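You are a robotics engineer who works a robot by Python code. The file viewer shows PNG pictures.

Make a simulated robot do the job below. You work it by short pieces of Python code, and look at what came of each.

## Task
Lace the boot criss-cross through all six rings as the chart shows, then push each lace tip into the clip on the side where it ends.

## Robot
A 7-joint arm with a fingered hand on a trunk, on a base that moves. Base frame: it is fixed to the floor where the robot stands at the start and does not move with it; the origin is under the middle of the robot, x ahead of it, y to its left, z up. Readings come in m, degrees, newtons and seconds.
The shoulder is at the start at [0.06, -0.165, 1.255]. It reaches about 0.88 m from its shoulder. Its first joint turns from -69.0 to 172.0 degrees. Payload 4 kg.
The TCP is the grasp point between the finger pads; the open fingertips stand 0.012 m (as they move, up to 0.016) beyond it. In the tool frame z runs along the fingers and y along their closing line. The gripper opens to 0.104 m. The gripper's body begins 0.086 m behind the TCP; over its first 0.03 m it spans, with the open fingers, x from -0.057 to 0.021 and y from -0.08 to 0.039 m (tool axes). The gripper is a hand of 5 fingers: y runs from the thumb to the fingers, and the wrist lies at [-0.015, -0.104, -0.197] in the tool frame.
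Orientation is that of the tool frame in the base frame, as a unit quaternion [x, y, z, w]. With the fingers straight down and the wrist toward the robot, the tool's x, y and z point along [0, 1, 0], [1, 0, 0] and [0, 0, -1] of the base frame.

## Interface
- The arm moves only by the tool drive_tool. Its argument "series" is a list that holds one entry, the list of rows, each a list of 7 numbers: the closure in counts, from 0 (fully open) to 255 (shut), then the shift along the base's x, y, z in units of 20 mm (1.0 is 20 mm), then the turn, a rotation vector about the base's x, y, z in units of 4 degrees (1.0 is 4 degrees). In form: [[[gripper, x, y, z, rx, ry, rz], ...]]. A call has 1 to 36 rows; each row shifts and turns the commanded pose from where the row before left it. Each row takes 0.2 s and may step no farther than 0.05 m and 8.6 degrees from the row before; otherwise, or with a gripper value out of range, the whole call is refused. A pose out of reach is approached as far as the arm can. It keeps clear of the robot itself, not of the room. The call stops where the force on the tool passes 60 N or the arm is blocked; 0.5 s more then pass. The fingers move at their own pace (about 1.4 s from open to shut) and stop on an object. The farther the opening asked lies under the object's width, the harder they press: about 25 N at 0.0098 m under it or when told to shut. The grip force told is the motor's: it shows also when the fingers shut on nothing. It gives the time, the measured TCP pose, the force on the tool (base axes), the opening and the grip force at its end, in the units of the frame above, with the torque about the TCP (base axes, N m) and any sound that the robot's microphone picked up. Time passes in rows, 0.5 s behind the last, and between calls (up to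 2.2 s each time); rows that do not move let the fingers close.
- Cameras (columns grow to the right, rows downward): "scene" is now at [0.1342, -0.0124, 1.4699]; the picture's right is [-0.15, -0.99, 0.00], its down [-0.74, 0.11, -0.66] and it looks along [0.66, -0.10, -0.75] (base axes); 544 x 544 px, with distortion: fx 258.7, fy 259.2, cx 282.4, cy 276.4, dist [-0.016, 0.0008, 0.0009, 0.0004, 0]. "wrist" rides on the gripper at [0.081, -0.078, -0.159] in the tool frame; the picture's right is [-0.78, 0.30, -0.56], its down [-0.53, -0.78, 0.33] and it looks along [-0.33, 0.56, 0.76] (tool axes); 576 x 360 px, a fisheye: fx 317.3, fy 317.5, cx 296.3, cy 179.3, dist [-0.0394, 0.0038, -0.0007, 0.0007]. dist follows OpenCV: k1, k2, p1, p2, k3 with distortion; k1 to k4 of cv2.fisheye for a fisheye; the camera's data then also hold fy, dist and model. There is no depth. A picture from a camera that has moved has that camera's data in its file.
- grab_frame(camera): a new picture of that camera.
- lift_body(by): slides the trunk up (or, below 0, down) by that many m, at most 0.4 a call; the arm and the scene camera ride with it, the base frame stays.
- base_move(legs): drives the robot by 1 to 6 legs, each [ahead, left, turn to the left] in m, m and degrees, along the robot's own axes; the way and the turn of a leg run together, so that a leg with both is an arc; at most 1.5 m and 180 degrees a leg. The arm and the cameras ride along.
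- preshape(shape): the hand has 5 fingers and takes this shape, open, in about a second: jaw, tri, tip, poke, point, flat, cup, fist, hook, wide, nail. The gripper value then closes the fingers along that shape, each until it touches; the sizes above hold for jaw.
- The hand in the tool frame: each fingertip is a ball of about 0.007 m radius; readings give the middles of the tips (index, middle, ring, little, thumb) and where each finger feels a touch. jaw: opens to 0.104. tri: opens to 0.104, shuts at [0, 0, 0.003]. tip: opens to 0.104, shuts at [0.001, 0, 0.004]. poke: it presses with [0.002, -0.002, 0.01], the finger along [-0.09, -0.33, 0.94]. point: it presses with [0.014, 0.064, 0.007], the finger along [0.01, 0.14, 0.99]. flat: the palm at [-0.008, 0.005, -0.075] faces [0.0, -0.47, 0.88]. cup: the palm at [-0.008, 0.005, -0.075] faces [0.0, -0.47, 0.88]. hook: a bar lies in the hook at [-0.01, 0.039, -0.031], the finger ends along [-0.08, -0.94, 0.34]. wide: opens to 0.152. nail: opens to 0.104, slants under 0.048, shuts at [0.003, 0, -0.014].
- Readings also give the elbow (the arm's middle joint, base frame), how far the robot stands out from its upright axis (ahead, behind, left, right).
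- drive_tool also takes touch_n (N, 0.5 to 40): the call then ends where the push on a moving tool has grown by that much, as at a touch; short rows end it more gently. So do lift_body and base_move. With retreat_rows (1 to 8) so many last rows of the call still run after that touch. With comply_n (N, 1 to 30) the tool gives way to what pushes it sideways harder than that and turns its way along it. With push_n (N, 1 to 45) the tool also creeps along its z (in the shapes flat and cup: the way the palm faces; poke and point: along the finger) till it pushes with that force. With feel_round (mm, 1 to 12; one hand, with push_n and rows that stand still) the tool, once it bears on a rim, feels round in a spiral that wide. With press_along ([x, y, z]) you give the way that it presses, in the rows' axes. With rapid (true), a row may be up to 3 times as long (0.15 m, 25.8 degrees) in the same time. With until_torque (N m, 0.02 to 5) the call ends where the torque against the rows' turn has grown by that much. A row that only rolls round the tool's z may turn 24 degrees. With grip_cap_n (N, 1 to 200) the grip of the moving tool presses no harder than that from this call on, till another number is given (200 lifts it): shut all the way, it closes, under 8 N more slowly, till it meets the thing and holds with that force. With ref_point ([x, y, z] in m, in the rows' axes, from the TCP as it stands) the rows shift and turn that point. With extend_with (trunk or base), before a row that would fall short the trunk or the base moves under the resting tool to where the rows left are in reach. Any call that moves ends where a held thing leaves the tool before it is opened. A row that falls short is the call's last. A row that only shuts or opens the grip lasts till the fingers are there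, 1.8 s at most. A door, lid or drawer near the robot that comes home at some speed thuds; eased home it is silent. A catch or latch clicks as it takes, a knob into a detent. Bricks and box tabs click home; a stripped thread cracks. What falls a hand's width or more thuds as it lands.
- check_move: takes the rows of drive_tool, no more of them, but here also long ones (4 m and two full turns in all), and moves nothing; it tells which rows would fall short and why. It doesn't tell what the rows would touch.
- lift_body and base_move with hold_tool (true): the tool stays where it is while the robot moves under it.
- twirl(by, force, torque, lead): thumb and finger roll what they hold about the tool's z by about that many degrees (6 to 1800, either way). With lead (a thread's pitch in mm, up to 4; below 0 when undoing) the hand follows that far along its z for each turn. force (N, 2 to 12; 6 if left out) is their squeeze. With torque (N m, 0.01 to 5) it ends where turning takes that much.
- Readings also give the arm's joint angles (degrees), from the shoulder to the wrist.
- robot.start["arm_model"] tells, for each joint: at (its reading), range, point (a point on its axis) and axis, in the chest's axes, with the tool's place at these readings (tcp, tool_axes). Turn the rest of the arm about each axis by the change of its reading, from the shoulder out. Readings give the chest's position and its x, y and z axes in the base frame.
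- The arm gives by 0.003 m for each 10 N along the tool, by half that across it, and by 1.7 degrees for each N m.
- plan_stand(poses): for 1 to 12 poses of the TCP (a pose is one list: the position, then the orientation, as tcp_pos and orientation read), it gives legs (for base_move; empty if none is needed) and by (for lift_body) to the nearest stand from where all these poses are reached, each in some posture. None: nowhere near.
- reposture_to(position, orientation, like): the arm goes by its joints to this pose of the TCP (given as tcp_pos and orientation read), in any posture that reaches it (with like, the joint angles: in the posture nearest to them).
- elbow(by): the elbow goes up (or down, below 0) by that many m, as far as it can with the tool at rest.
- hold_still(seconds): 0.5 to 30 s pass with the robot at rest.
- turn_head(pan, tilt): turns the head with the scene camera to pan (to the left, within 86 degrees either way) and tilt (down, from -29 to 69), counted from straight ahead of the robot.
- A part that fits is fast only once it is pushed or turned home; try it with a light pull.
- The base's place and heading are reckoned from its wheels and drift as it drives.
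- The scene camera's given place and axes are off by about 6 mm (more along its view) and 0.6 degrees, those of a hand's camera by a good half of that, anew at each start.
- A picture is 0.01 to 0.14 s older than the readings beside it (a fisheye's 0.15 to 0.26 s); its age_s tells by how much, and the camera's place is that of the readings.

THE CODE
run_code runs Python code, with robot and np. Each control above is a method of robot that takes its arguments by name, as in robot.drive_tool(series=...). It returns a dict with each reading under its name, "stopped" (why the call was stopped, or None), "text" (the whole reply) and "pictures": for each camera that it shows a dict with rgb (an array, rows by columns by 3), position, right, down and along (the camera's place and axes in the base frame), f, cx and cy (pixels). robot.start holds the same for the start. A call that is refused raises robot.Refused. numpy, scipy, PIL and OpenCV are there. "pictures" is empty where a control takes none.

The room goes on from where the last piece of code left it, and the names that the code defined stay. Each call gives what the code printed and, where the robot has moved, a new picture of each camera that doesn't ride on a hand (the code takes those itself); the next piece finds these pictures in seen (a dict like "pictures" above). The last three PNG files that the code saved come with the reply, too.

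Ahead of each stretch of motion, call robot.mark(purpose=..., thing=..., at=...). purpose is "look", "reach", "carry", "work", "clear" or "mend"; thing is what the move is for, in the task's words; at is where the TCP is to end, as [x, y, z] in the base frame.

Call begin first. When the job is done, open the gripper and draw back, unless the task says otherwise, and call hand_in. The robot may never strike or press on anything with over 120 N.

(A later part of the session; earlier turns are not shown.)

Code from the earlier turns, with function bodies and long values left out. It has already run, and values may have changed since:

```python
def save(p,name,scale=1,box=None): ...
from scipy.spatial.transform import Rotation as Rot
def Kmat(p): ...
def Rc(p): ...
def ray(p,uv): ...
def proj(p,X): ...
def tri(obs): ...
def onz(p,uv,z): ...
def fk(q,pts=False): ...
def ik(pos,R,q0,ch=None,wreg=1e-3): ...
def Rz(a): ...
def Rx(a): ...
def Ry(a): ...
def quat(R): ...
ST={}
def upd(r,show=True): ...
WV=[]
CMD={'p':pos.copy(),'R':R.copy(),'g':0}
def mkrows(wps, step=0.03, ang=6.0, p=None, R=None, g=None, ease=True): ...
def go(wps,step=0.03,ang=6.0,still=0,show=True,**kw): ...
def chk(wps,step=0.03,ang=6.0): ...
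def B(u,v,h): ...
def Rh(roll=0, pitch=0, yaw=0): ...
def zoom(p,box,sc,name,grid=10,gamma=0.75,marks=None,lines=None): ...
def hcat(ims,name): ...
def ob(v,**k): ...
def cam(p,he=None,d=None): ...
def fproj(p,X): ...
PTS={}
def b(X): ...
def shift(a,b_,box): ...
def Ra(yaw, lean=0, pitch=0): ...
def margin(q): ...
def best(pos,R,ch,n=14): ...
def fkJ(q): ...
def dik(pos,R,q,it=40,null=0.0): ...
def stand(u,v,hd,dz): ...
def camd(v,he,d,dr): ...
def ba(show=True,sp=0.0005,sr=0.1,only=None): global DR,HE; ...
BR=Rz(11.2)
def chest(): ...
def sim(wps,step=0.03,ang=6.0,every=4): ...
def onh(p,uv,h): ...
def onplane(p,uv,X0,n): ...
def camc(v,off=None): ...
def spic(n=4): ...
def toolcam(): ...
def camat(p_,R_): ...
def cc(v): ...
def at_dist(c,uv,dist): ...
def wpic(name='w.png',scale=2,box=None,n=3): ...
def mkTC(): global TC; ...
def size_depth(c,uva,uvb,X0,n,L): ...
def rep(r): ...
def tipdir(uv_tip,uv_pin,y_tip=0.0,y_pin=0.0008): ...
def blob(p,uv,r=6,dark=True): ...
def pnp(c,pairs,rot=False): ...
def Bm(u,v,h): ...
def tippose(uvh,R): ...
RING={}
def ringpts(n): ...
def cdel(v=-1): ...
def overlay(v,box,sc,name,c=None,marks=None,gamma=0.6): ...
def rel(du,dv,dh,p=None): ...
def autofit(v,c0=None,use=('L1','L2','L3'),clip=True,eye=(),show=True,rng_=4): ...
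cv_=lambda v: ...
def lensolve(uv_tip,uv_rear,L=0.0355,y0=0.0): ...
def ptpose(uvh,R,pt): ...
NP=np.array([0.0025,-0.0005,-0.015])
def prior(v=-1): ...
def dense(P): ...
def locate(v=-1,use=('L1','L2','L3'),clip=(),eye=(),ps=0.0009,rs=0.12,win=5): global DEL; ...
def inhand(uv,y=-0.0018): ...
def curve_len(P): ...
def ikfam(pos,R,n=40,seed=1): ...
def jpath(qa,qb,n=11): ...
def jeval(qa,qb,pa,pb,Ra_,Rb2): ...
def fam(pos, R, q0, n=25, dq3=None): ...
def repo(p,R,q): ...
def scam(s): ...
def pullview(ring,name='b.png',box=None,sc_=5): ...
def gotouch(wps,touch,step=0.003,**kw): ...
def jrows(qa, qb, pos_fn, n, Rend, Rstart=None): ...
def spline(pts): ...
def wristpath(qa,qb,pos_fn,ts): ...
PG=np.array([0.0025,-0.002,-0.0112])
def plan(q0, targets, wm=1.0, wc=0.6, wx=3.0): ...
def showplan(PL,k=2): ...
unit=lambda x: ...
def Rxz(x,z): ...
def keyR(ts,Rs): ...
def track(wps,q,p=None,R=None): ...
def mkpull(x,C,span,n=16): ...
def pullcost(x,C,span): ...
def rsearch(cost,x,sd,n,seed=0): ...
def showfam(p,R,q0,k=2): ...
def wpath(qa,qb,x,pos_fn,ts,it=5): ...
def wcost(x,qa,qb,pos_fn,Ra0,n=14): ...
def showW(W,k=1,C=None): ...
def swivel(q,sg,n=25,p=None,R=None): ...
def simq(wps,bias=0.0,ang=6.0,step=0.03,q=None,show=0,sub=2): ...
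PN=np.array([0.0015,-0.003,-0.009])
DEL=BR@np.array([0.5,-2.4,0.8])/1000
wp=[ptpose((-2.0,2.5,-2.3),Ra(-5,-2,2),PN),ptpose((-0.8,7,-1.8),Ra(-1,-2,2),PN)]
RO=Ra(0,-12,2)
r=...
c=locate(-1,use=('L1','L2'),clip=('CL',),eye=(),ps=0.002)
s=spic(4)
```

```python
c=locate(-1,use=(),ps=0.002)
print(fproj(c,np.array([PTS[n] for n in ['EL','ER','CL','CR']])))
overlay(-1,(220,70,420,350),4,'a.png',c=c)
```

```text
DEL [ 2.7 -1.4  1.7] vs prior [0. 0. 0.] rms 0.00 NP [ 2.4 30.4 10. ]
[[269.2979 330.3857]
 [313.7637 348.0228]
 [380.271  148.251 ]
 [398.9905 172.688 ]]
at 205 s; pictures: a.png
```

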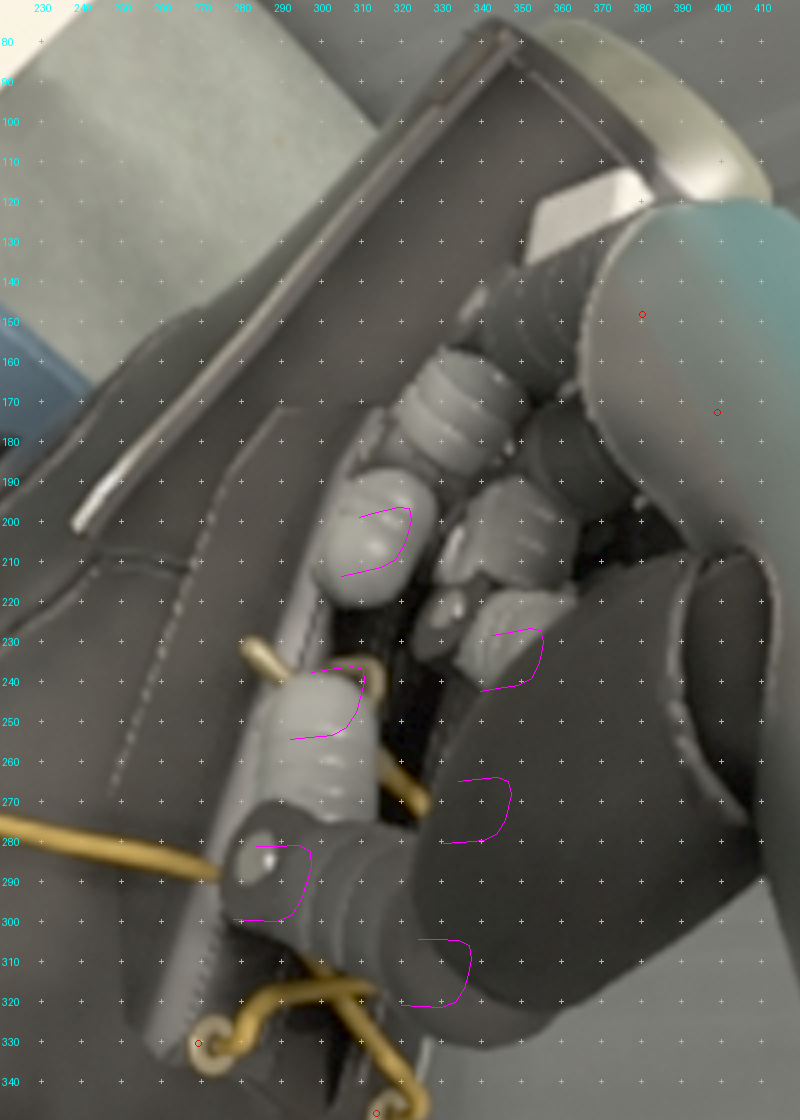

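```python
c=locate(-1,use=(),eye=[('EL',(272.7,330.8)),(RING['L2'][7],(313.5,236.3)),(RING['L2'][10],(301.3,236.3))],ps=0.002)
c76=WV[76]['c']
for h in (-9,-7,-5,-3.5): print(h,[np.round(b(onh(c,uv,h)),1) for uv in [(280.7,230),(291,238.5)]],np.round(b(onh(c76,(255.5,212.5),h)),1))
wp=[ptpose((0.0,29.0,0),RO,PG),ptpose((0.2,28.5,-5.2),RO,PG)]
r=gotouch(wp,2.5,step=0.002);rep(r)
r=go([],still=2)
w=wpic(None)
overlay(-1,(245,180,365,340),6,'a.png',marks=[fproj(cdel(),CMD['p']+DEL+ST['R']@PG)[0]])
```

```text
DEL [ 2.5 -1.5 -1.2] vs prior [-0.2 -0.1 -2.9] rms 0.43 NP [ 2.2 30.3  7.2]
-9 [array([ 3.5, 34.2, -9. ]), array([ 3. , 24.5, -9. ])] [ 2.9 38.2 -9. ]
-7 [array([ 2.3, 35.7, -7. ]), array([ 1.8, 26.2, -7. ])] [ 1.8 38.9 -7. ]
-5 [array([ 1.1, 37.2, -5. ]), array([ 0.6, 27.9, -5. ])] [ 0.7 39.7 -5. ]
-3.5 [array([ 0.2, 38.4, -3.5]), array([-0.3, 29.1, -3.5])] [-0.1 40.2 -3.5]
t 206.3 stop None p [0.7251, -0.0277, 0.9727] F [0.1, 0.9, 0.0] w 0.0136 g 0.2 q [58.8, 70.7, -92.3, 112.2, 21.0, -53.2, 67.8] elb [0.4409, -0.2547, 1.3064]
    moment: [-0.01, 0.0, -0.02]
    width: 0.0136
    grasp_force: 0.2
    fingertips: [[0.0026, 0.0143, -0.0144], [-0.0079, -0.0034, -0.047], [-0.0245, -0.0061, -0.0547], [-0.0372, -0.0074, -0.0623], [0.0033, -0.0137, -0.0145]]
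    touch: [-, -, -, -, [-0.0083, -0.0356, -0.0183]]
t 206.8 stop None p [0.7251, -0.0274, 0.973] F [-0.6, 0.3, 0.1] w 0.0137 g 0.1 q [58.8, 70.7, -92.3, 112.2, 21.0, -53.2, 67.8] elb [0.4409, -0.2547, 1.3064]
  err mm [0.8 0.7 0.7] deg [ 0.23 -0.08 -0.04]
WV 78 given-cmd [-0.3  0.4 -0.9]
at 207 s; pictures: scene, a.png
```

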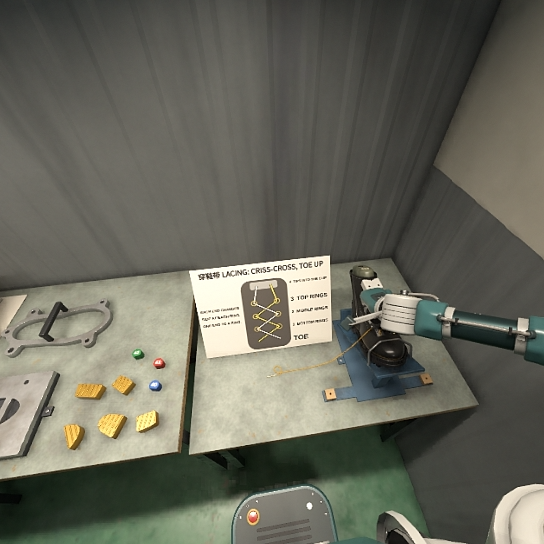

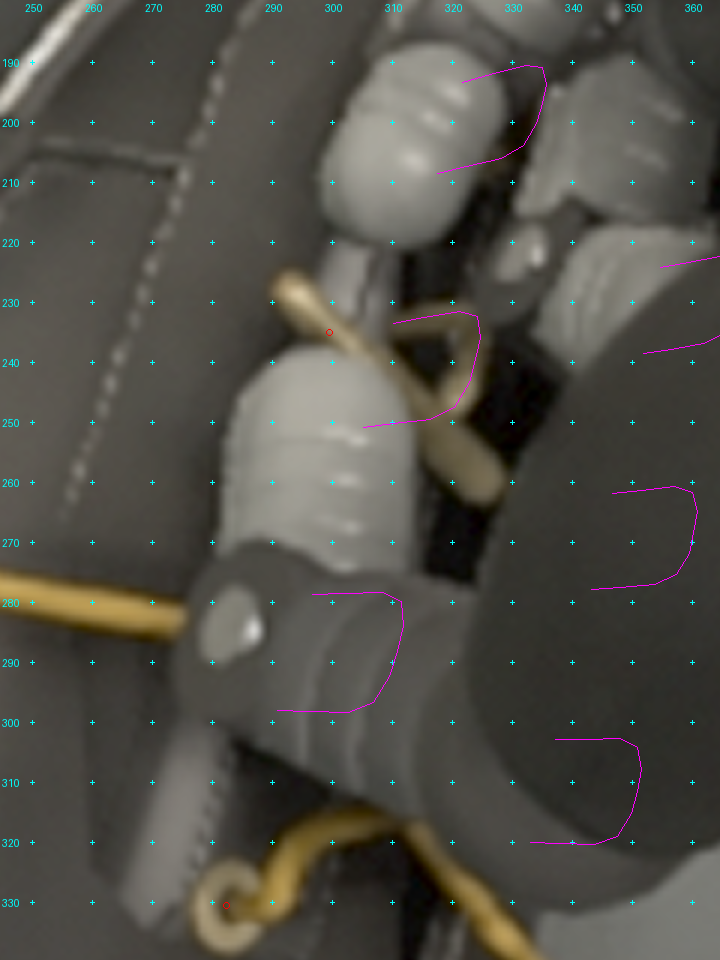

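```python
r=go([(None,None,255)],still=3,grip_cap_n=3);rep(r)
w=wpic(None);I1=overlay(-1,(260,190,350,290),6,None)
if 'touch:' in r['text']:
    robot.mark(purpose='work',thing='lace, pulled through the middle left ring',at=Bm(20,390,90).tolist())
    r=go([(rel(0,3,1.5),None,None),(rel(0.5,14,3),None,None)],step=0.004,still=2);rep(r)
    w=wpic(None);I2=overlay(-1,(260,190,350,290),6,None);hcat([I1,I2],'a.png')
else: I1.save('a.png')
```

```text
t 208.6 stop None p [0.7252, -0.0276, 0.9728] F [0.6, 0.5, 0.6] w 0.0 g 3.1 q [58.8, 70.7, -92.3, 112.2, 21.0, -53.2, 67.8] elb [0.4409, -0.2547, 1.3064]
  err mm [0.9 0.5 0.5] deg [ 0.4  -0.2   0.14]
    mean force: [-0.13, 0.47, -0.05]
    moment: [-0.06, 0.0, 0.02]
    width: 0.0
    grasp_force: 3.1
    fingertips: [[0.0038, 0.0043, -0.0136], [-0.0072, -0.0041, -0.0524], [-0.0256, -0.0061, -0.0595], [-0.0358, -0.0071, -0.0661], [0.0028, -0.0093, -0.0152]]
    touch: [[0.0002, -0.0015, -0.0092], -, -, -, [0.0009, -0.0034, -0.0089]]
WV 79 given-cmd [ 0.5  0.8 -1.2]
t 209.9 stop None p [0.7223, -0.0155, 0.9757] F [-0.1, -0.2, -0.9] w 0.0 g 3.3 q [58.7, 69.4, -91.9, 113.2, 20.8, -55.3, 68.5] elb [0.4442, -0.2493, 1.3028]
  err mm [ 0.3 -1.2  0.4] deg [ 0.4  -0.2   0.14]
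    mean force: [0.11, 0.07, -0.49]
    moment: [0.01, 0.03, -0.01]
    width: 0.0
    grasp_force: 3.3
    fingertips: [[0.0038, 0.0043, -0.0136], [-0.0072, -0.0041, -0.0524], [-0.0256, -0.0061, -0.0595], [-0.0358, -0.0071, -0.0661], [0.0028, -0.0093, -0.0152]]
    touch: [[0.0016, -0.0003, -0.0088], -, -, -, [0.0006, -0.0036, -0.0087]]
WV 80 given-cmd [-0.4  0.  -0.8]
at 210 s; pictures: scene, a.png
```

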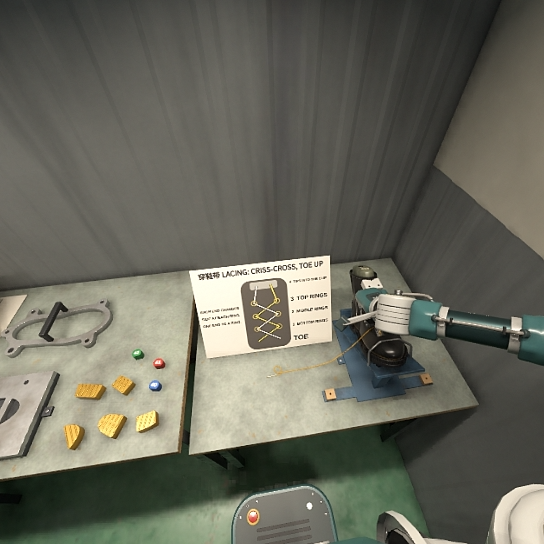

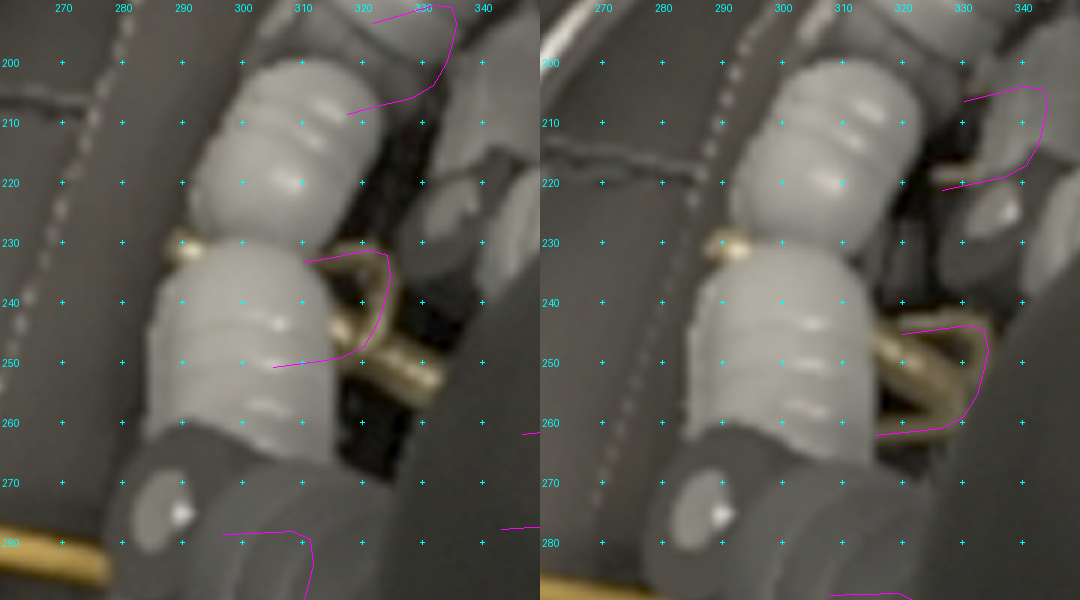

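```python
C2=RING['L2'].mean(0);C2=Bm(0.3,20,0)
Rp=Ra(0,10,2)
wp=[ptpose((1,55,0),Ra(0,-8,2),PN)+(0.008,),ptpose((1,80,8),Ra(0,-2,2),PN)+(0.015,),ptpose((2,130,32),Ra(0,6,2),PN)+(0.025,),ptpose((4,230,70),Rp,PN),ptpose((8,330,88),Rp,PN)]
sim(wp,every=4);chk(wp)
robot.mark(purpose='work',thing='lace, pulled through the middle left ring',at=wp[-1][0].tolist())
r=go(wp,still=2);rep(r)
s=spic(4);zoom(s,(345,280,425,360),11,'b.png',gamma=0.7,grid=10)
print('span',np.linalg.norm(ST['p']+ST['R']@PN-C2))
```

```text
3 e0.0000 [ 59  69 -90 115  26 -50  71] tcp [ 2. 80.  0.] elb [-314. -143.  317.] wr [-109.   72.  194.] cam [-81. 167. 154.]
7 e0.0000 [ 61  65 -87 119  31 -53  76] tcp [  3. 156.  34.] elb [-291. -131.  310.] wr [-108.  117.  224.] cam [-80. 218. 199.]
11 e0.0000 [ 64  52 -85 121  31 -66  83] tcp [  6. 257.  67.] elb [-229.  -86.  290.] wr [-105.  208.  255.] cam [-78. 310. 235.]
14 e0.0000 [ 65  39 -85 119  30 -75  87] tcp [  9. 332.  80.] elb [-180.  -28.  275.] wr [-102.  283.  268.] cam [-75. 385. 248.]
15 every row is in reach
fingertips at the last pose, as now bent (base frame): [[0.678, 0.276, 1.082], [0.671, 0.256, 1.118], [0.673, 0.238, 1.122], [0.674, 0.226, 1.126], [0.665, 0.272, 1.082]]
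t 213.6 stop None p [0.6711, 0.2728, 1.0686] F [1.2, -0.2, -0.9] w 0.0 g 3.5 q [66.0, 39.2, -85.6, 119.4, 30.4, -75.5, 88.2] elb [0.558, -0.1155, 1.2674]
  err mm [-2.3 -1.3  1.8] deg [-0.02  0.13 -0.12]
    mean force: [0.26, 0.43, 0.09]
    moment: [-0.01, -0.02, -0.03]
    width: 0.0
    grasp_force: 3.5
    fingertips: [[0.0042, 0.0045, -0.0142], [-0.0072, -0.0041, -0.0524], [-0.0256, -0.0061, -0.0595], [-0.0358, -0.0071, -0.0661], [0.0028, -0.0093, -0.0152]]
    touch: [[0.0006, -0.0002, -0.0092], -, -, -, [0.0004, -0.0044, -0.0094]]
span 0.32376754724479445
at 214 s; pictures: scene, b.png
```

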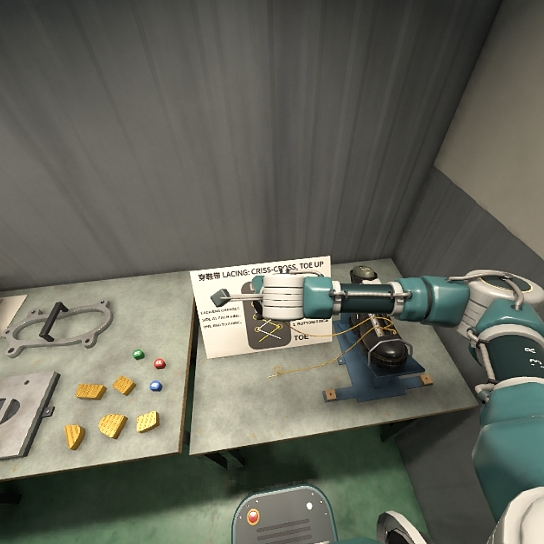

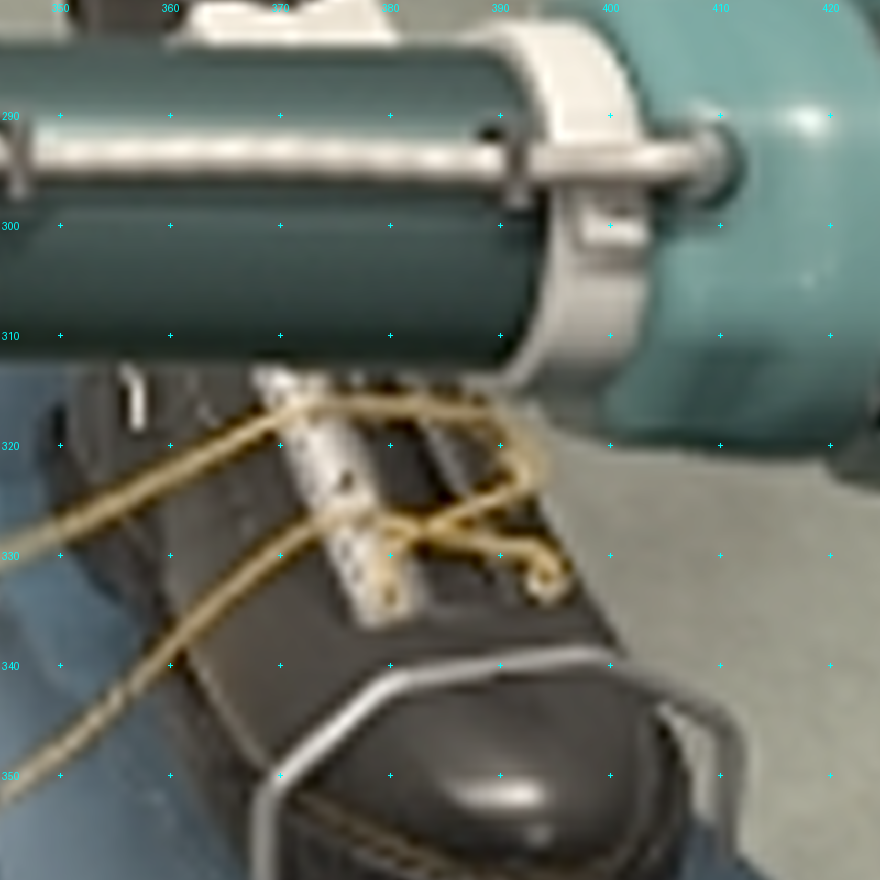

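```python
wp=[ptpose((12,410,92),Rp,PN)]
r=go(wp,step=0.02,still=2);rep(r)
s=spic(4);zoom(s,(345,280,425,360),11,'b.png',gamma=0.7,grid=10)
print('span',np.linalg.norm(ST['p']+ST['R']@PN-C2))
```

```text
t 216.8 stop None p [0.661, 0.352, 1.0716] F [0.0, -0.4, -0.1] w 0.0 g 2.5 q [66.9, 25.1, -85.6, 112.3, 29.8, -81.8, 91.3] elb [0.5801, -0.0338, 1.2562]
  err mm [-0.7 -1.4  0.8] deg [-0.02  0.13 -0.12]
    mean force: [-0.03, 0.19, -0.03]
    moment: [-0.01, -0.03, -0.01]
    width: 0.0
    grasp_force: 2.5
    fingertips: [[0.0042, 0.0045, -0.0142], [-0.0072, -0.0041, -0.0524], [-0.0256, -0.0061, -0.0595], [-0.0358, -0.0071, -0.0661], [0.0028, -0.0093, -0.0152]]
    touch: [[0.001, -0.0003, -0.0089], -, -, -, [0.0015, -0.004, -0.0092]]
span 0.4015995042040764
at 217 s; pictures: scene, b.png
```

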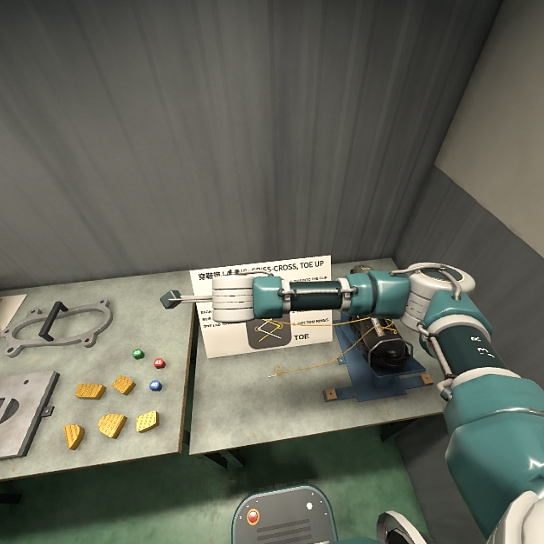

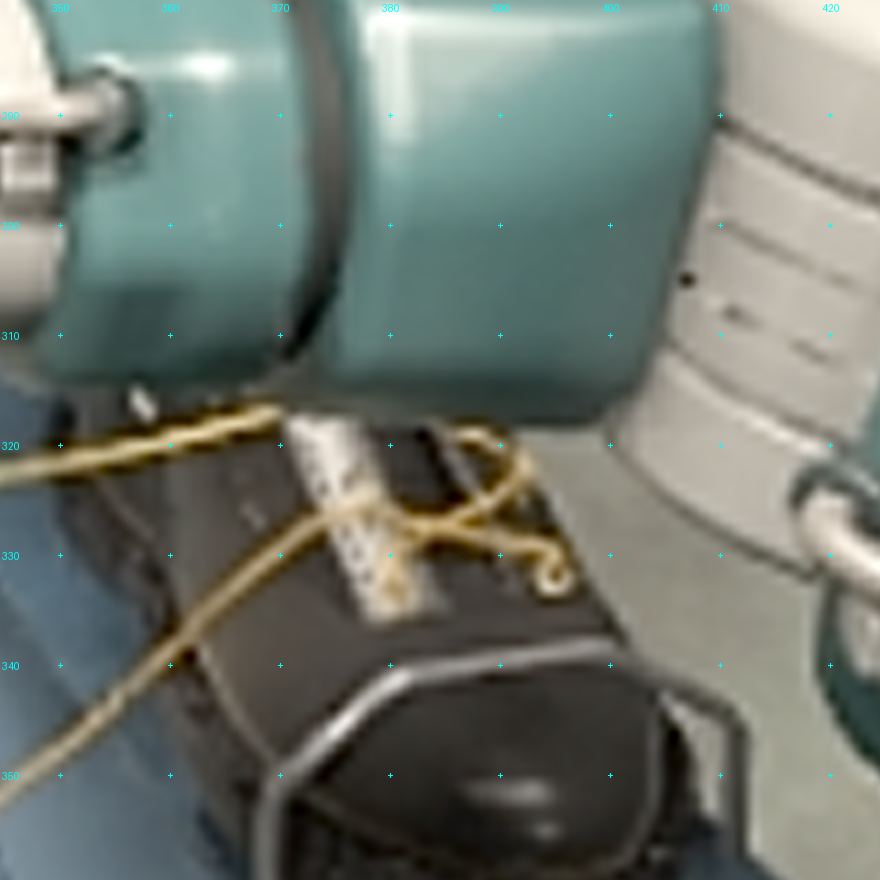

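```python
d=unit(CMD['p']-C2);pe=CMD['p']+d*0.018
r=gotouch([(pe,None,None)],1.3,step=0.004);rep(r)
s=spic(4);I1=zoom(s,(345,300,425,350),11,None,gamma=0.7,grid=10);I1.save('b.png')
print('span',np.linalg.norm(ST['p']+ST['R']@PN-C2))
zoom(s,(230,300,400,400),6,'a.png',gamma=0.8,grid=20)
w=wpic('w.png')
```

```text
t 218.2 stop None p [0.6593, 0.3705, 1.0759] F [-0.7, -0.7, -1.0] w 0.0 g 2.8 q [67.8, 22.0, -86.0, 110.1, 30.3, -82.6, 92.0] elb [0.5846, -0.0197, 1.2562]
    moment: [-0.02, 0.0, 0.01]
    width: 0.0
    grasp_force: 2.8
    fingertips: [[0.0042, 0.0045, -0.0142], [-0.0072, -0.0041, -0.0524], [-0.0256, -0.0061, -0.0595], [-0.0358, -0.0071, -0.0661], [0.0028, -0.0093, -0.0152]]
    touch: [[0.0011, -0.001, -0.0091], -, -, -, [0.0013, -0.0039, -0.009]]
span 0.42063369260036154
WV 81 given-cmd [ 0.5  0.5 -0.5]
at 218 s; pictures: scene, b.png, a.png, w.png
```

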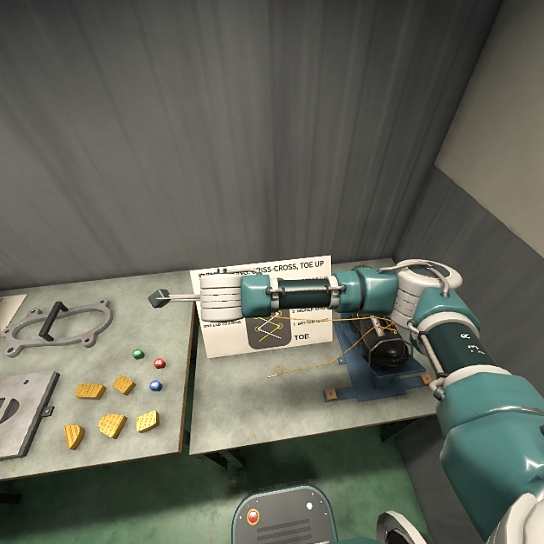

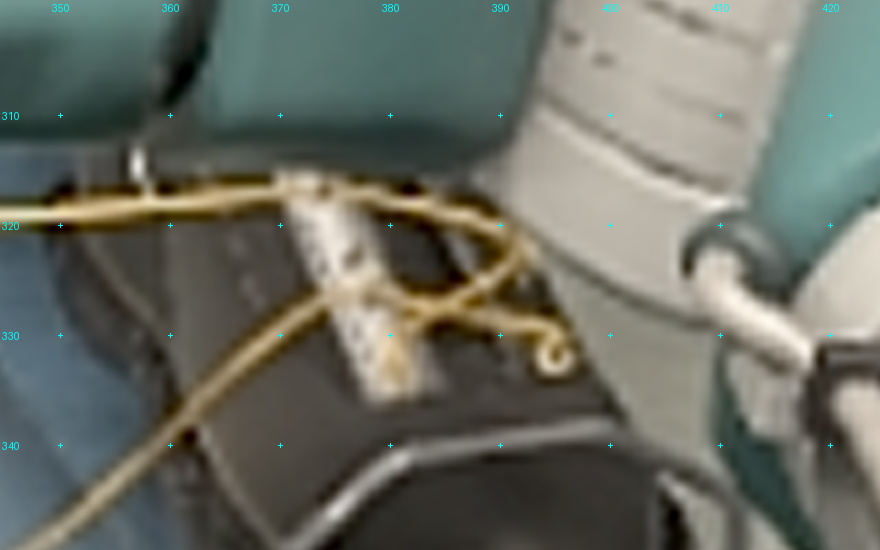

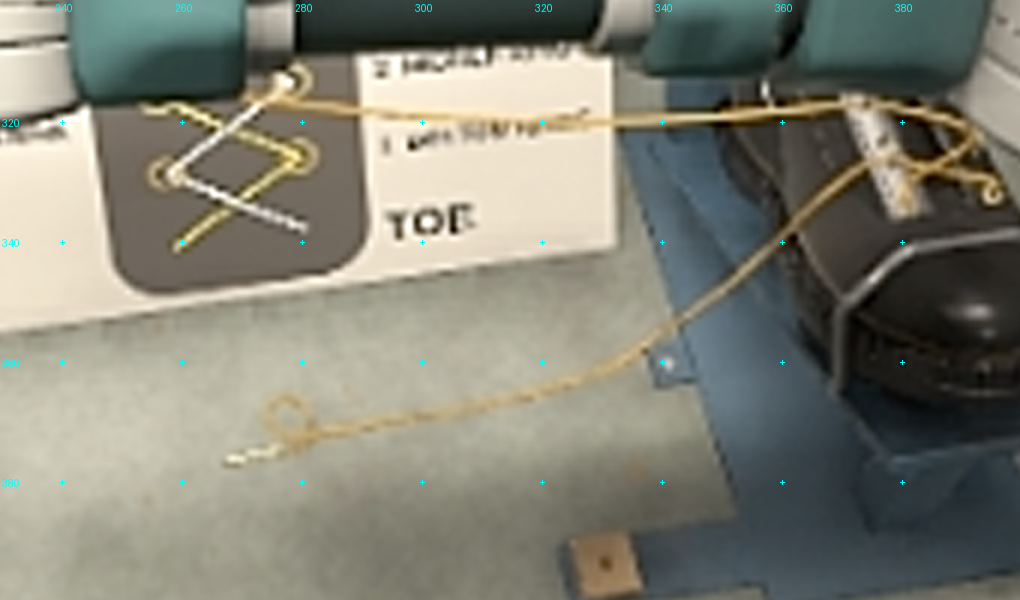

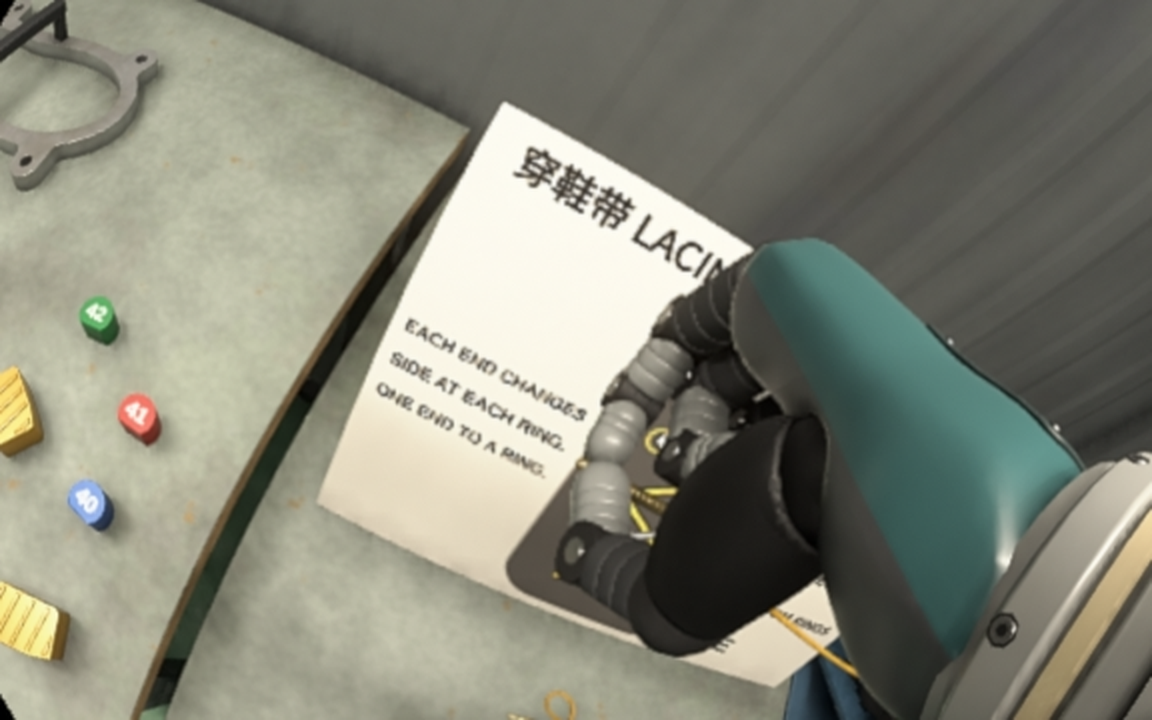

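```python
cs=scam(s);cw=locate(-1,use=())
for nm,us,uw in [('BL',(207,357.5),(159.3,250.5)),('TL',(190,270.5),(252.5,50.7)),('BR',(332,340.7),(387,343))]:
    X,e=tri([(cs,np.array(us,float)),(cw,np.array(uw,float))]);print(nm,np.round(b(X)),e)
for uv in [(266.8,376.5),(276,374.5),(281,373),(277.5,366),(273.5,369),(282,369),(300,370.3),(320,365.7),(336,358)]: print(uv,np.round(b(onh(cs,uv,-203))))
print(np.round(b(onh(cw,(255,359),-203))),np.round(b(onh(cw,(279,346),-203))))
zoom(s,(255,355,305,390),18,'a.png',gamma=0.9,grid=10)
```

```text
DEL [ 3.3 -1.2  0.3] vs prior [0. 0. 0.] rms 0.00 NP [ 15.7 427.9 103.4]
BL [  38.  521. -198.] [array([ 0.9, -0.7]), array([-2.2,  0.2])]
TL [171. 516.  77.] [array([0.2, 0.2]), array([-0.2, -0.8])]
BR [  37.  100. -197.] [array([ 0.1, -0.4]), array([-0.5,  0.5])]
(266.8, 376.5) [ -52.  334. -203.]
(276, 374.5) [ -50.  305. -203.]
(281, 373) [ -47.  289. -203.]
(277.5, 366) [ -23.  297. -203.]
(273.5, 369) [ -31.  311. -203.]
(282, 369) [ -35.  284. -203.]
(300, 370.3) [ -47.  228. -203.]
(320, 365.7) [ -41.  161. -203.]
(336, 358) [ -24.  103. -203.]
[ -52.  329. -203.] [ -20.  299. -203.]
at 218 s; pictures: a.png
```

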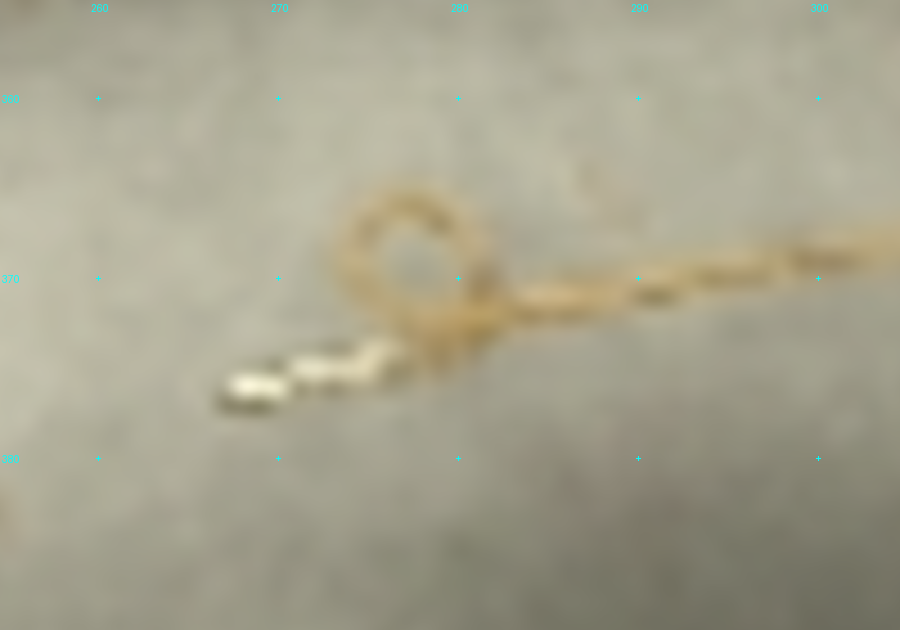

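```python
Rk=Ra(3,4,2)
wp=[ptpose((5,420,30),Ra(1,8,2),PN),ptpose((-5,398,-60),Ra(2,4,2),PN),ptpose((-14,368,-140),Rk,PN),ptpose((-19,345,-183),Rk,PN)+(0.02,),ptpose((-20,341,-194),Rk,PN)+(0.008,)]
sim(wp,every=3);chk(wp)
robot.mark(purpose='carry',thing='lace tip from the middle left ring, laid on the table',at=ptpose((-20,340,-203),Rk,PN)[0].tolist())
r=go(wp)
r=gotouch([ptpose((-20,340,-207),Rk,PN)],2.2,step=0.002);rep(r)
print(b(ST['p']),b(CMD['p']+DEL+ST['R']@PN))
w=wpic('w.png')
```

```text
2 e0.0000 [ 63  22 -91 106  23 -77  93] tcp [  5. 421.  21.] elb [-148.   61.  240.] wr [-105.  377.  210.] cam [-80. 478. 187.]
5 e0.0000 [ 58  22 -96 101  17 -73  94] tcp [ -2. 404. -47.] elb [-163.   60.  215.] wr [-113.  369.  145.] cam [-88. 469. 116.]
8 e0.0000 [  52   23 -100   94    9  -64   96] tcp [ -11.  378. -123.] elb [-184.   54.  189.] wr [-121.  345.   69.] cam [-98. 445.  39.]
11 e0.0000 [  47   24 -102   87    3  -57   99] tcp [ -17.  353. -178.] elb [-202.   50.  171.] wr [-127.  319.   14.] cam [-104.  419.  -16.]
14 e0.0000 [  45   24 -102   83    1  -53  101] tcp [ -20.  341. -203.] elb [-210.   50.  162.] wr [-130.  307.  -11.] cam [-107.  408.  -42.]
15 every row is in reach
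fingertips at the last pose, as now bent (base frame): [[0.646, 0.282, 0.799], [0.641, 0.265, 0.836], [0.643, 0.248, 0.842], [0.645, 0.237, 0.847], [0.634, 0.278, 0.799]]
t 221.8 stop None p [0.6434, 0.2788, 0.7847] F [1.1, -0.6, 0.4] w 0.0 g 3.6 q [44.8, 24.3, -101.7, 83.3, -0.5, -53.6, 101.4] elb [0.5113, -0.0455, 1.1493]
  err mm [0.2 0.6 1.3] deg [ 0.39 -0.31 -0.22]
t 223.9 stop stopped in row 7: the force on the tool changed by as much as was asked; the commanded pose now lies on the row's line, as far along as the tool got p [0.643, 0.2789, 0.7732] F [0.7, -0.3, 1.8] w 0.0 g 2.7 q [43.8, 23.3, -101.5, 80.6, -1.4, -52.1, 101.7] elb [0.5056, -0.0378, 1.1472]
    moment: [-0.01, -0.02, -0.04]
    width: 0.0
    grasp_force: 2.7
    fingertips: [[0.0042, 0.0045, -0.0142], [-0.0072, -0.0041, -0.0524], [-0.0256, -0.0061, -0.0595], [-0.0358, -0.0071, -0.0661], [0.0028, -0.0093, -0.0152]]
    touch: [[0.0014, -0.0009, -0.0091], -, -, -, [0.0004, -0.0043, -0.0094]]
[ -20.0674  342.2263 -213.4222] [ -20.0567  340.0771 -205.5328]
WV 82 given-cmd [-0.1  1.9  0.7]
at 224 s; pictures: scene, w.png
```

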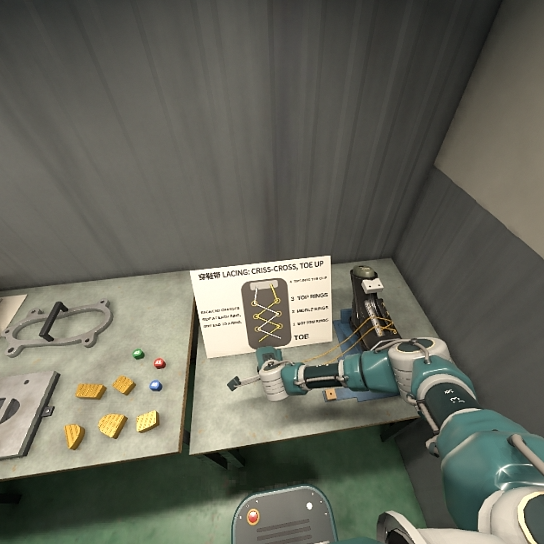

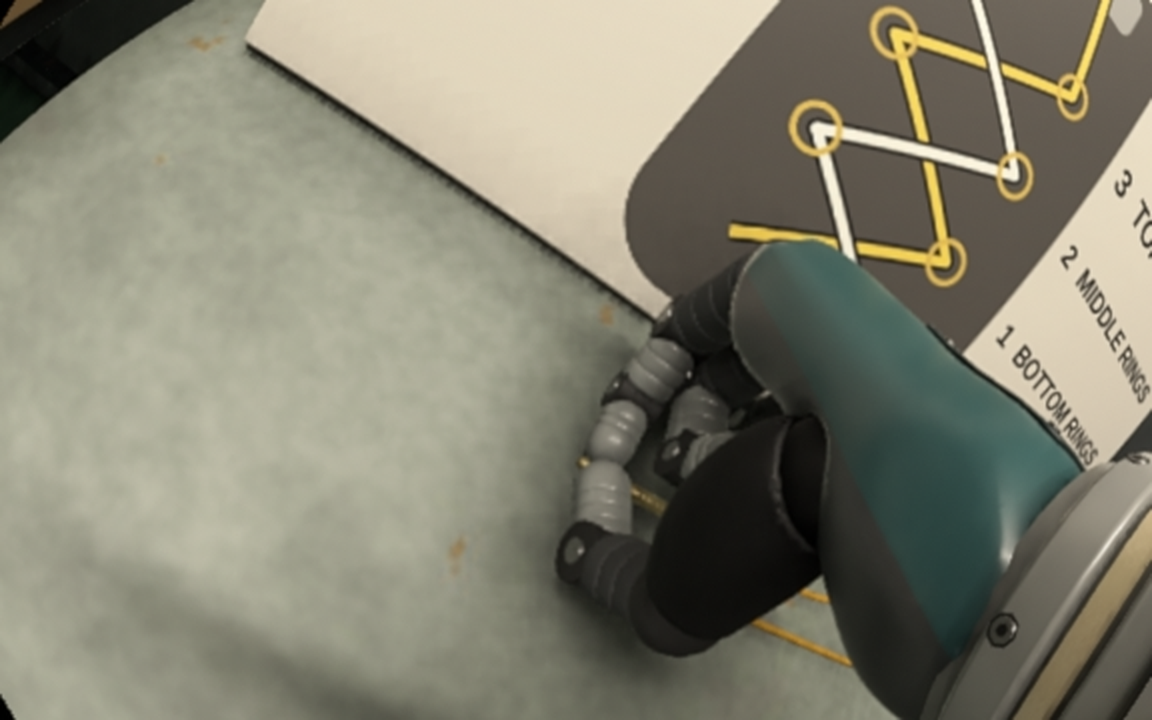

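```python
if Rot.from_matrix(CMD['R']@ST['R'].T).magnitude()>0.01: CMD['R']=ST['R'].copy()
robot.mark(purpose='reach',thing='other lace tip, lying on the table',at=ptpose((-51,322,-204),Rk,PG)[0].tolist())
r=go([(rel(0,0,1.0),None,None),(None,None,224)],still=2)
RB=Ra(5,0,2)
r=go([(rel(0,0,14),None,None),ptpose((-36,326,-172),RB,NP),ptpose((-52,316,-178),RB,NP)],step=0.01,still=2);rep(r)
w=wpic('w.png');zoom(w,(240,190,400,330),7,'a.png',gamma=0.8)
```

```text
t 225.4 stop None p [0.6443, 0.2783, 0.7738] F [0.4, -0.8, -0.2] w 0.0129 g 0.1 q [43.8, 23.4, -101.4, 80.8, -1.4, -52.2, 101.7] elb [0.5056, -0.0378, 1.1472]
  err mm [0.9 1.  0.9] deg [ 0.23 -0.33 -0.13]
t 227.9 stop None p [0.6153, 0.2456, 0.7941] F [0.1, -0.3, 0.0] w 0.013 g 0.1 q [44.6, 29.2, -103.8, 92.0, -2.5, -59.4, 99.7] elb [0.5058, -0.0722, 1.1551]
  err mm [0.3 0.3 0.7] deg [ 0.51 -0.28 -0.09]
    mean force: [0.22, -0.16, 0.03]
    moment: [0.01, -0.01, 0.0]
    width: 0.013
    grasp_force: 0.1
    fingertips: [[0.0032, 0.0137, -0.0151], [-0.009, -0.0043, -0.0468], [-0.0246, -0.0068, -0.0544], [-0.0366, -0.0084, -0.0619], [0.0029, -0.0158, -0.015]]
WV 83 given-cmd [-0.8  0.   1.8]
at 228 s; pictures: scene, w.png, a.png
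```

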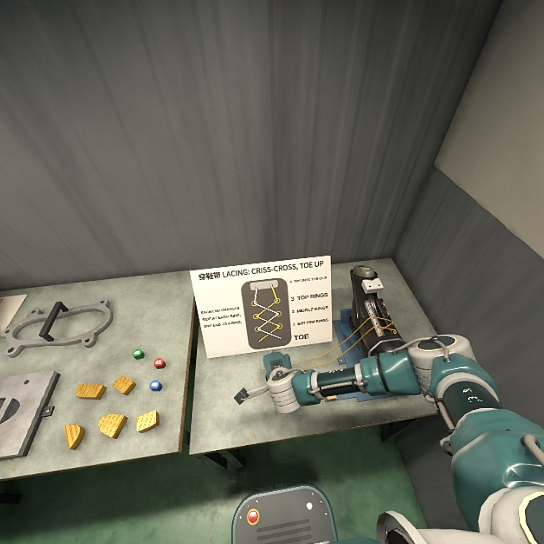

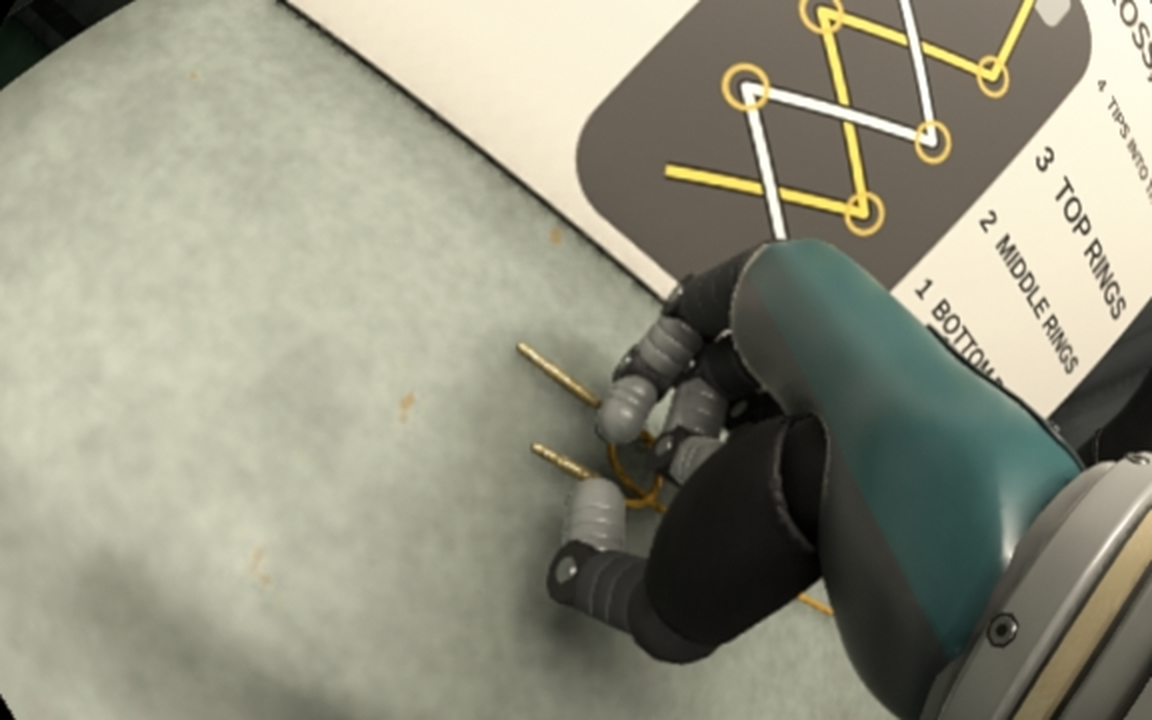

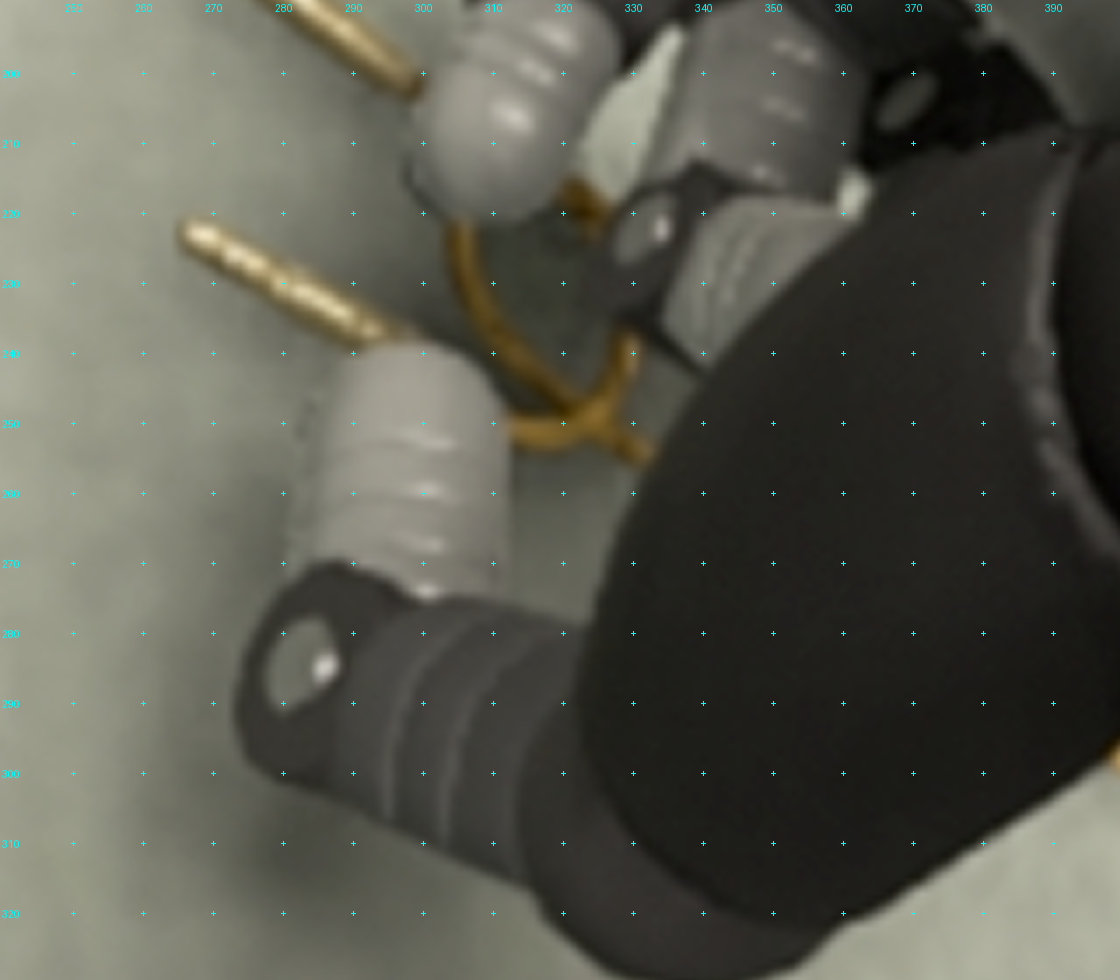

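```python
c=locate(-1,use=())
HT=-204.8
for nm,uv in [('Bpt',(265.3,222)),('B',(293,236.7)),('Brear lace',(313,251)),('cross',(323,249.5)),('curl',(313,240)),('curl',(306.5,229)),('curl',(305,222)),('curl',(329.5,238)),('Apt',(258.5,172.3)),('A',(298,202))]:
    print(nm,np.round(b(onh(c,uv,HT)),1))
print('NP',b(CMD['p']+DEL+ST['R']@NP))
```

```text
DEL [ 2.  -1.7  2.6] vs prior [0. 0. 0.] rms 0.00 NP [ -53.5  315.4 -175.7]
Bpt [ -46.4  328.8 -204.8]
B [ -43.4  306.6 -204.8]
Brear lace [ -43.7  288.2 -204.8]
cross [ -38.   280.8 -204.8]
curl [ -36.3  291.3 -204.8]
curl [ -32.   299.2 -204.8]
curl [ -28.   302.3 -204.8]
curl [ -26.7  278.8 -204.8]
Apt [ -18.2  348.7 -204.8]
A [ -17.9  313.3 -204.8]
NP [ -53.4739  315.4175 -175.6745]
at 228 s; pictures: none, as the robot has not moved
```

```python
RB=Ra(7,0,2)
robot.mark(purpose='reach',thing='other lace tip, lying on the table',at=ptpose((-44.3,313,-203.5),RB,PG)[0].tolist())
r=go([ptpose((-44.6,313,-196),RB,PG)],step=0.006)
r=gotouch([ptpose((-44.3,313,-206),RB,PG)],2.0,step=0.002);rep(r)
print(b(ST['p']),b(CMD['p']+DEL+ST['R']@PG))
w=wpic(None);zoom(w,(260,190,360,290),9,'a.png',gamma=0.7,marks=[fproj(cdel(),CMD['p']+DEL+ST['R']@PG)[0]])
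```

```text
t 229.0 stop None p [0.6267, 0.2448, 0.7785] F [-0.9, 0.2, -0.4] w 0.013 g 0.0 q [44.4, 28.1, -103.9, 87.2, -2.5, -54.8, 98.4] elb [0.5016, -0.067, 1.1535]
  err mm [ 1.3 -0.2  1.6] deg [ 0.25  0.09 -0.38]
t 230.3 stop stopped in row 4: the force on the tool changed by as much as was asked; the commanded pose now lies on the row's line, as far along as the tool got p [0.6265, 0.2443, 0.7757] F [-1.1, -0.6, 0.1] w 0.0136 g 0.0 q [44.0, 27.8, -103.7, 86.6, -2.8, -54.5, 98.5] elb [0.5042, -0.0654, 1.1513]
    moment: [0.0, 0.0, 0.0]
    width: 0.0136
    grasp_force: 0.0
    fingertips: [[0.0032, 0.0137, -0.0151], [-0.009, -0.0043, -0.0468], [-0.0246, -0.0068, -0.0544], [-0.0366, -0.0084, -0.0619], [0.0029, -0.0158, -0.015]]
[ -42.9737  311.4901 -210.9222] [ -44.4967  312.9672 -198.6545]
WV 84 given-cmd [-0.9 -1.2  0.5]
at 230 s; pictures: scene, a.png
```

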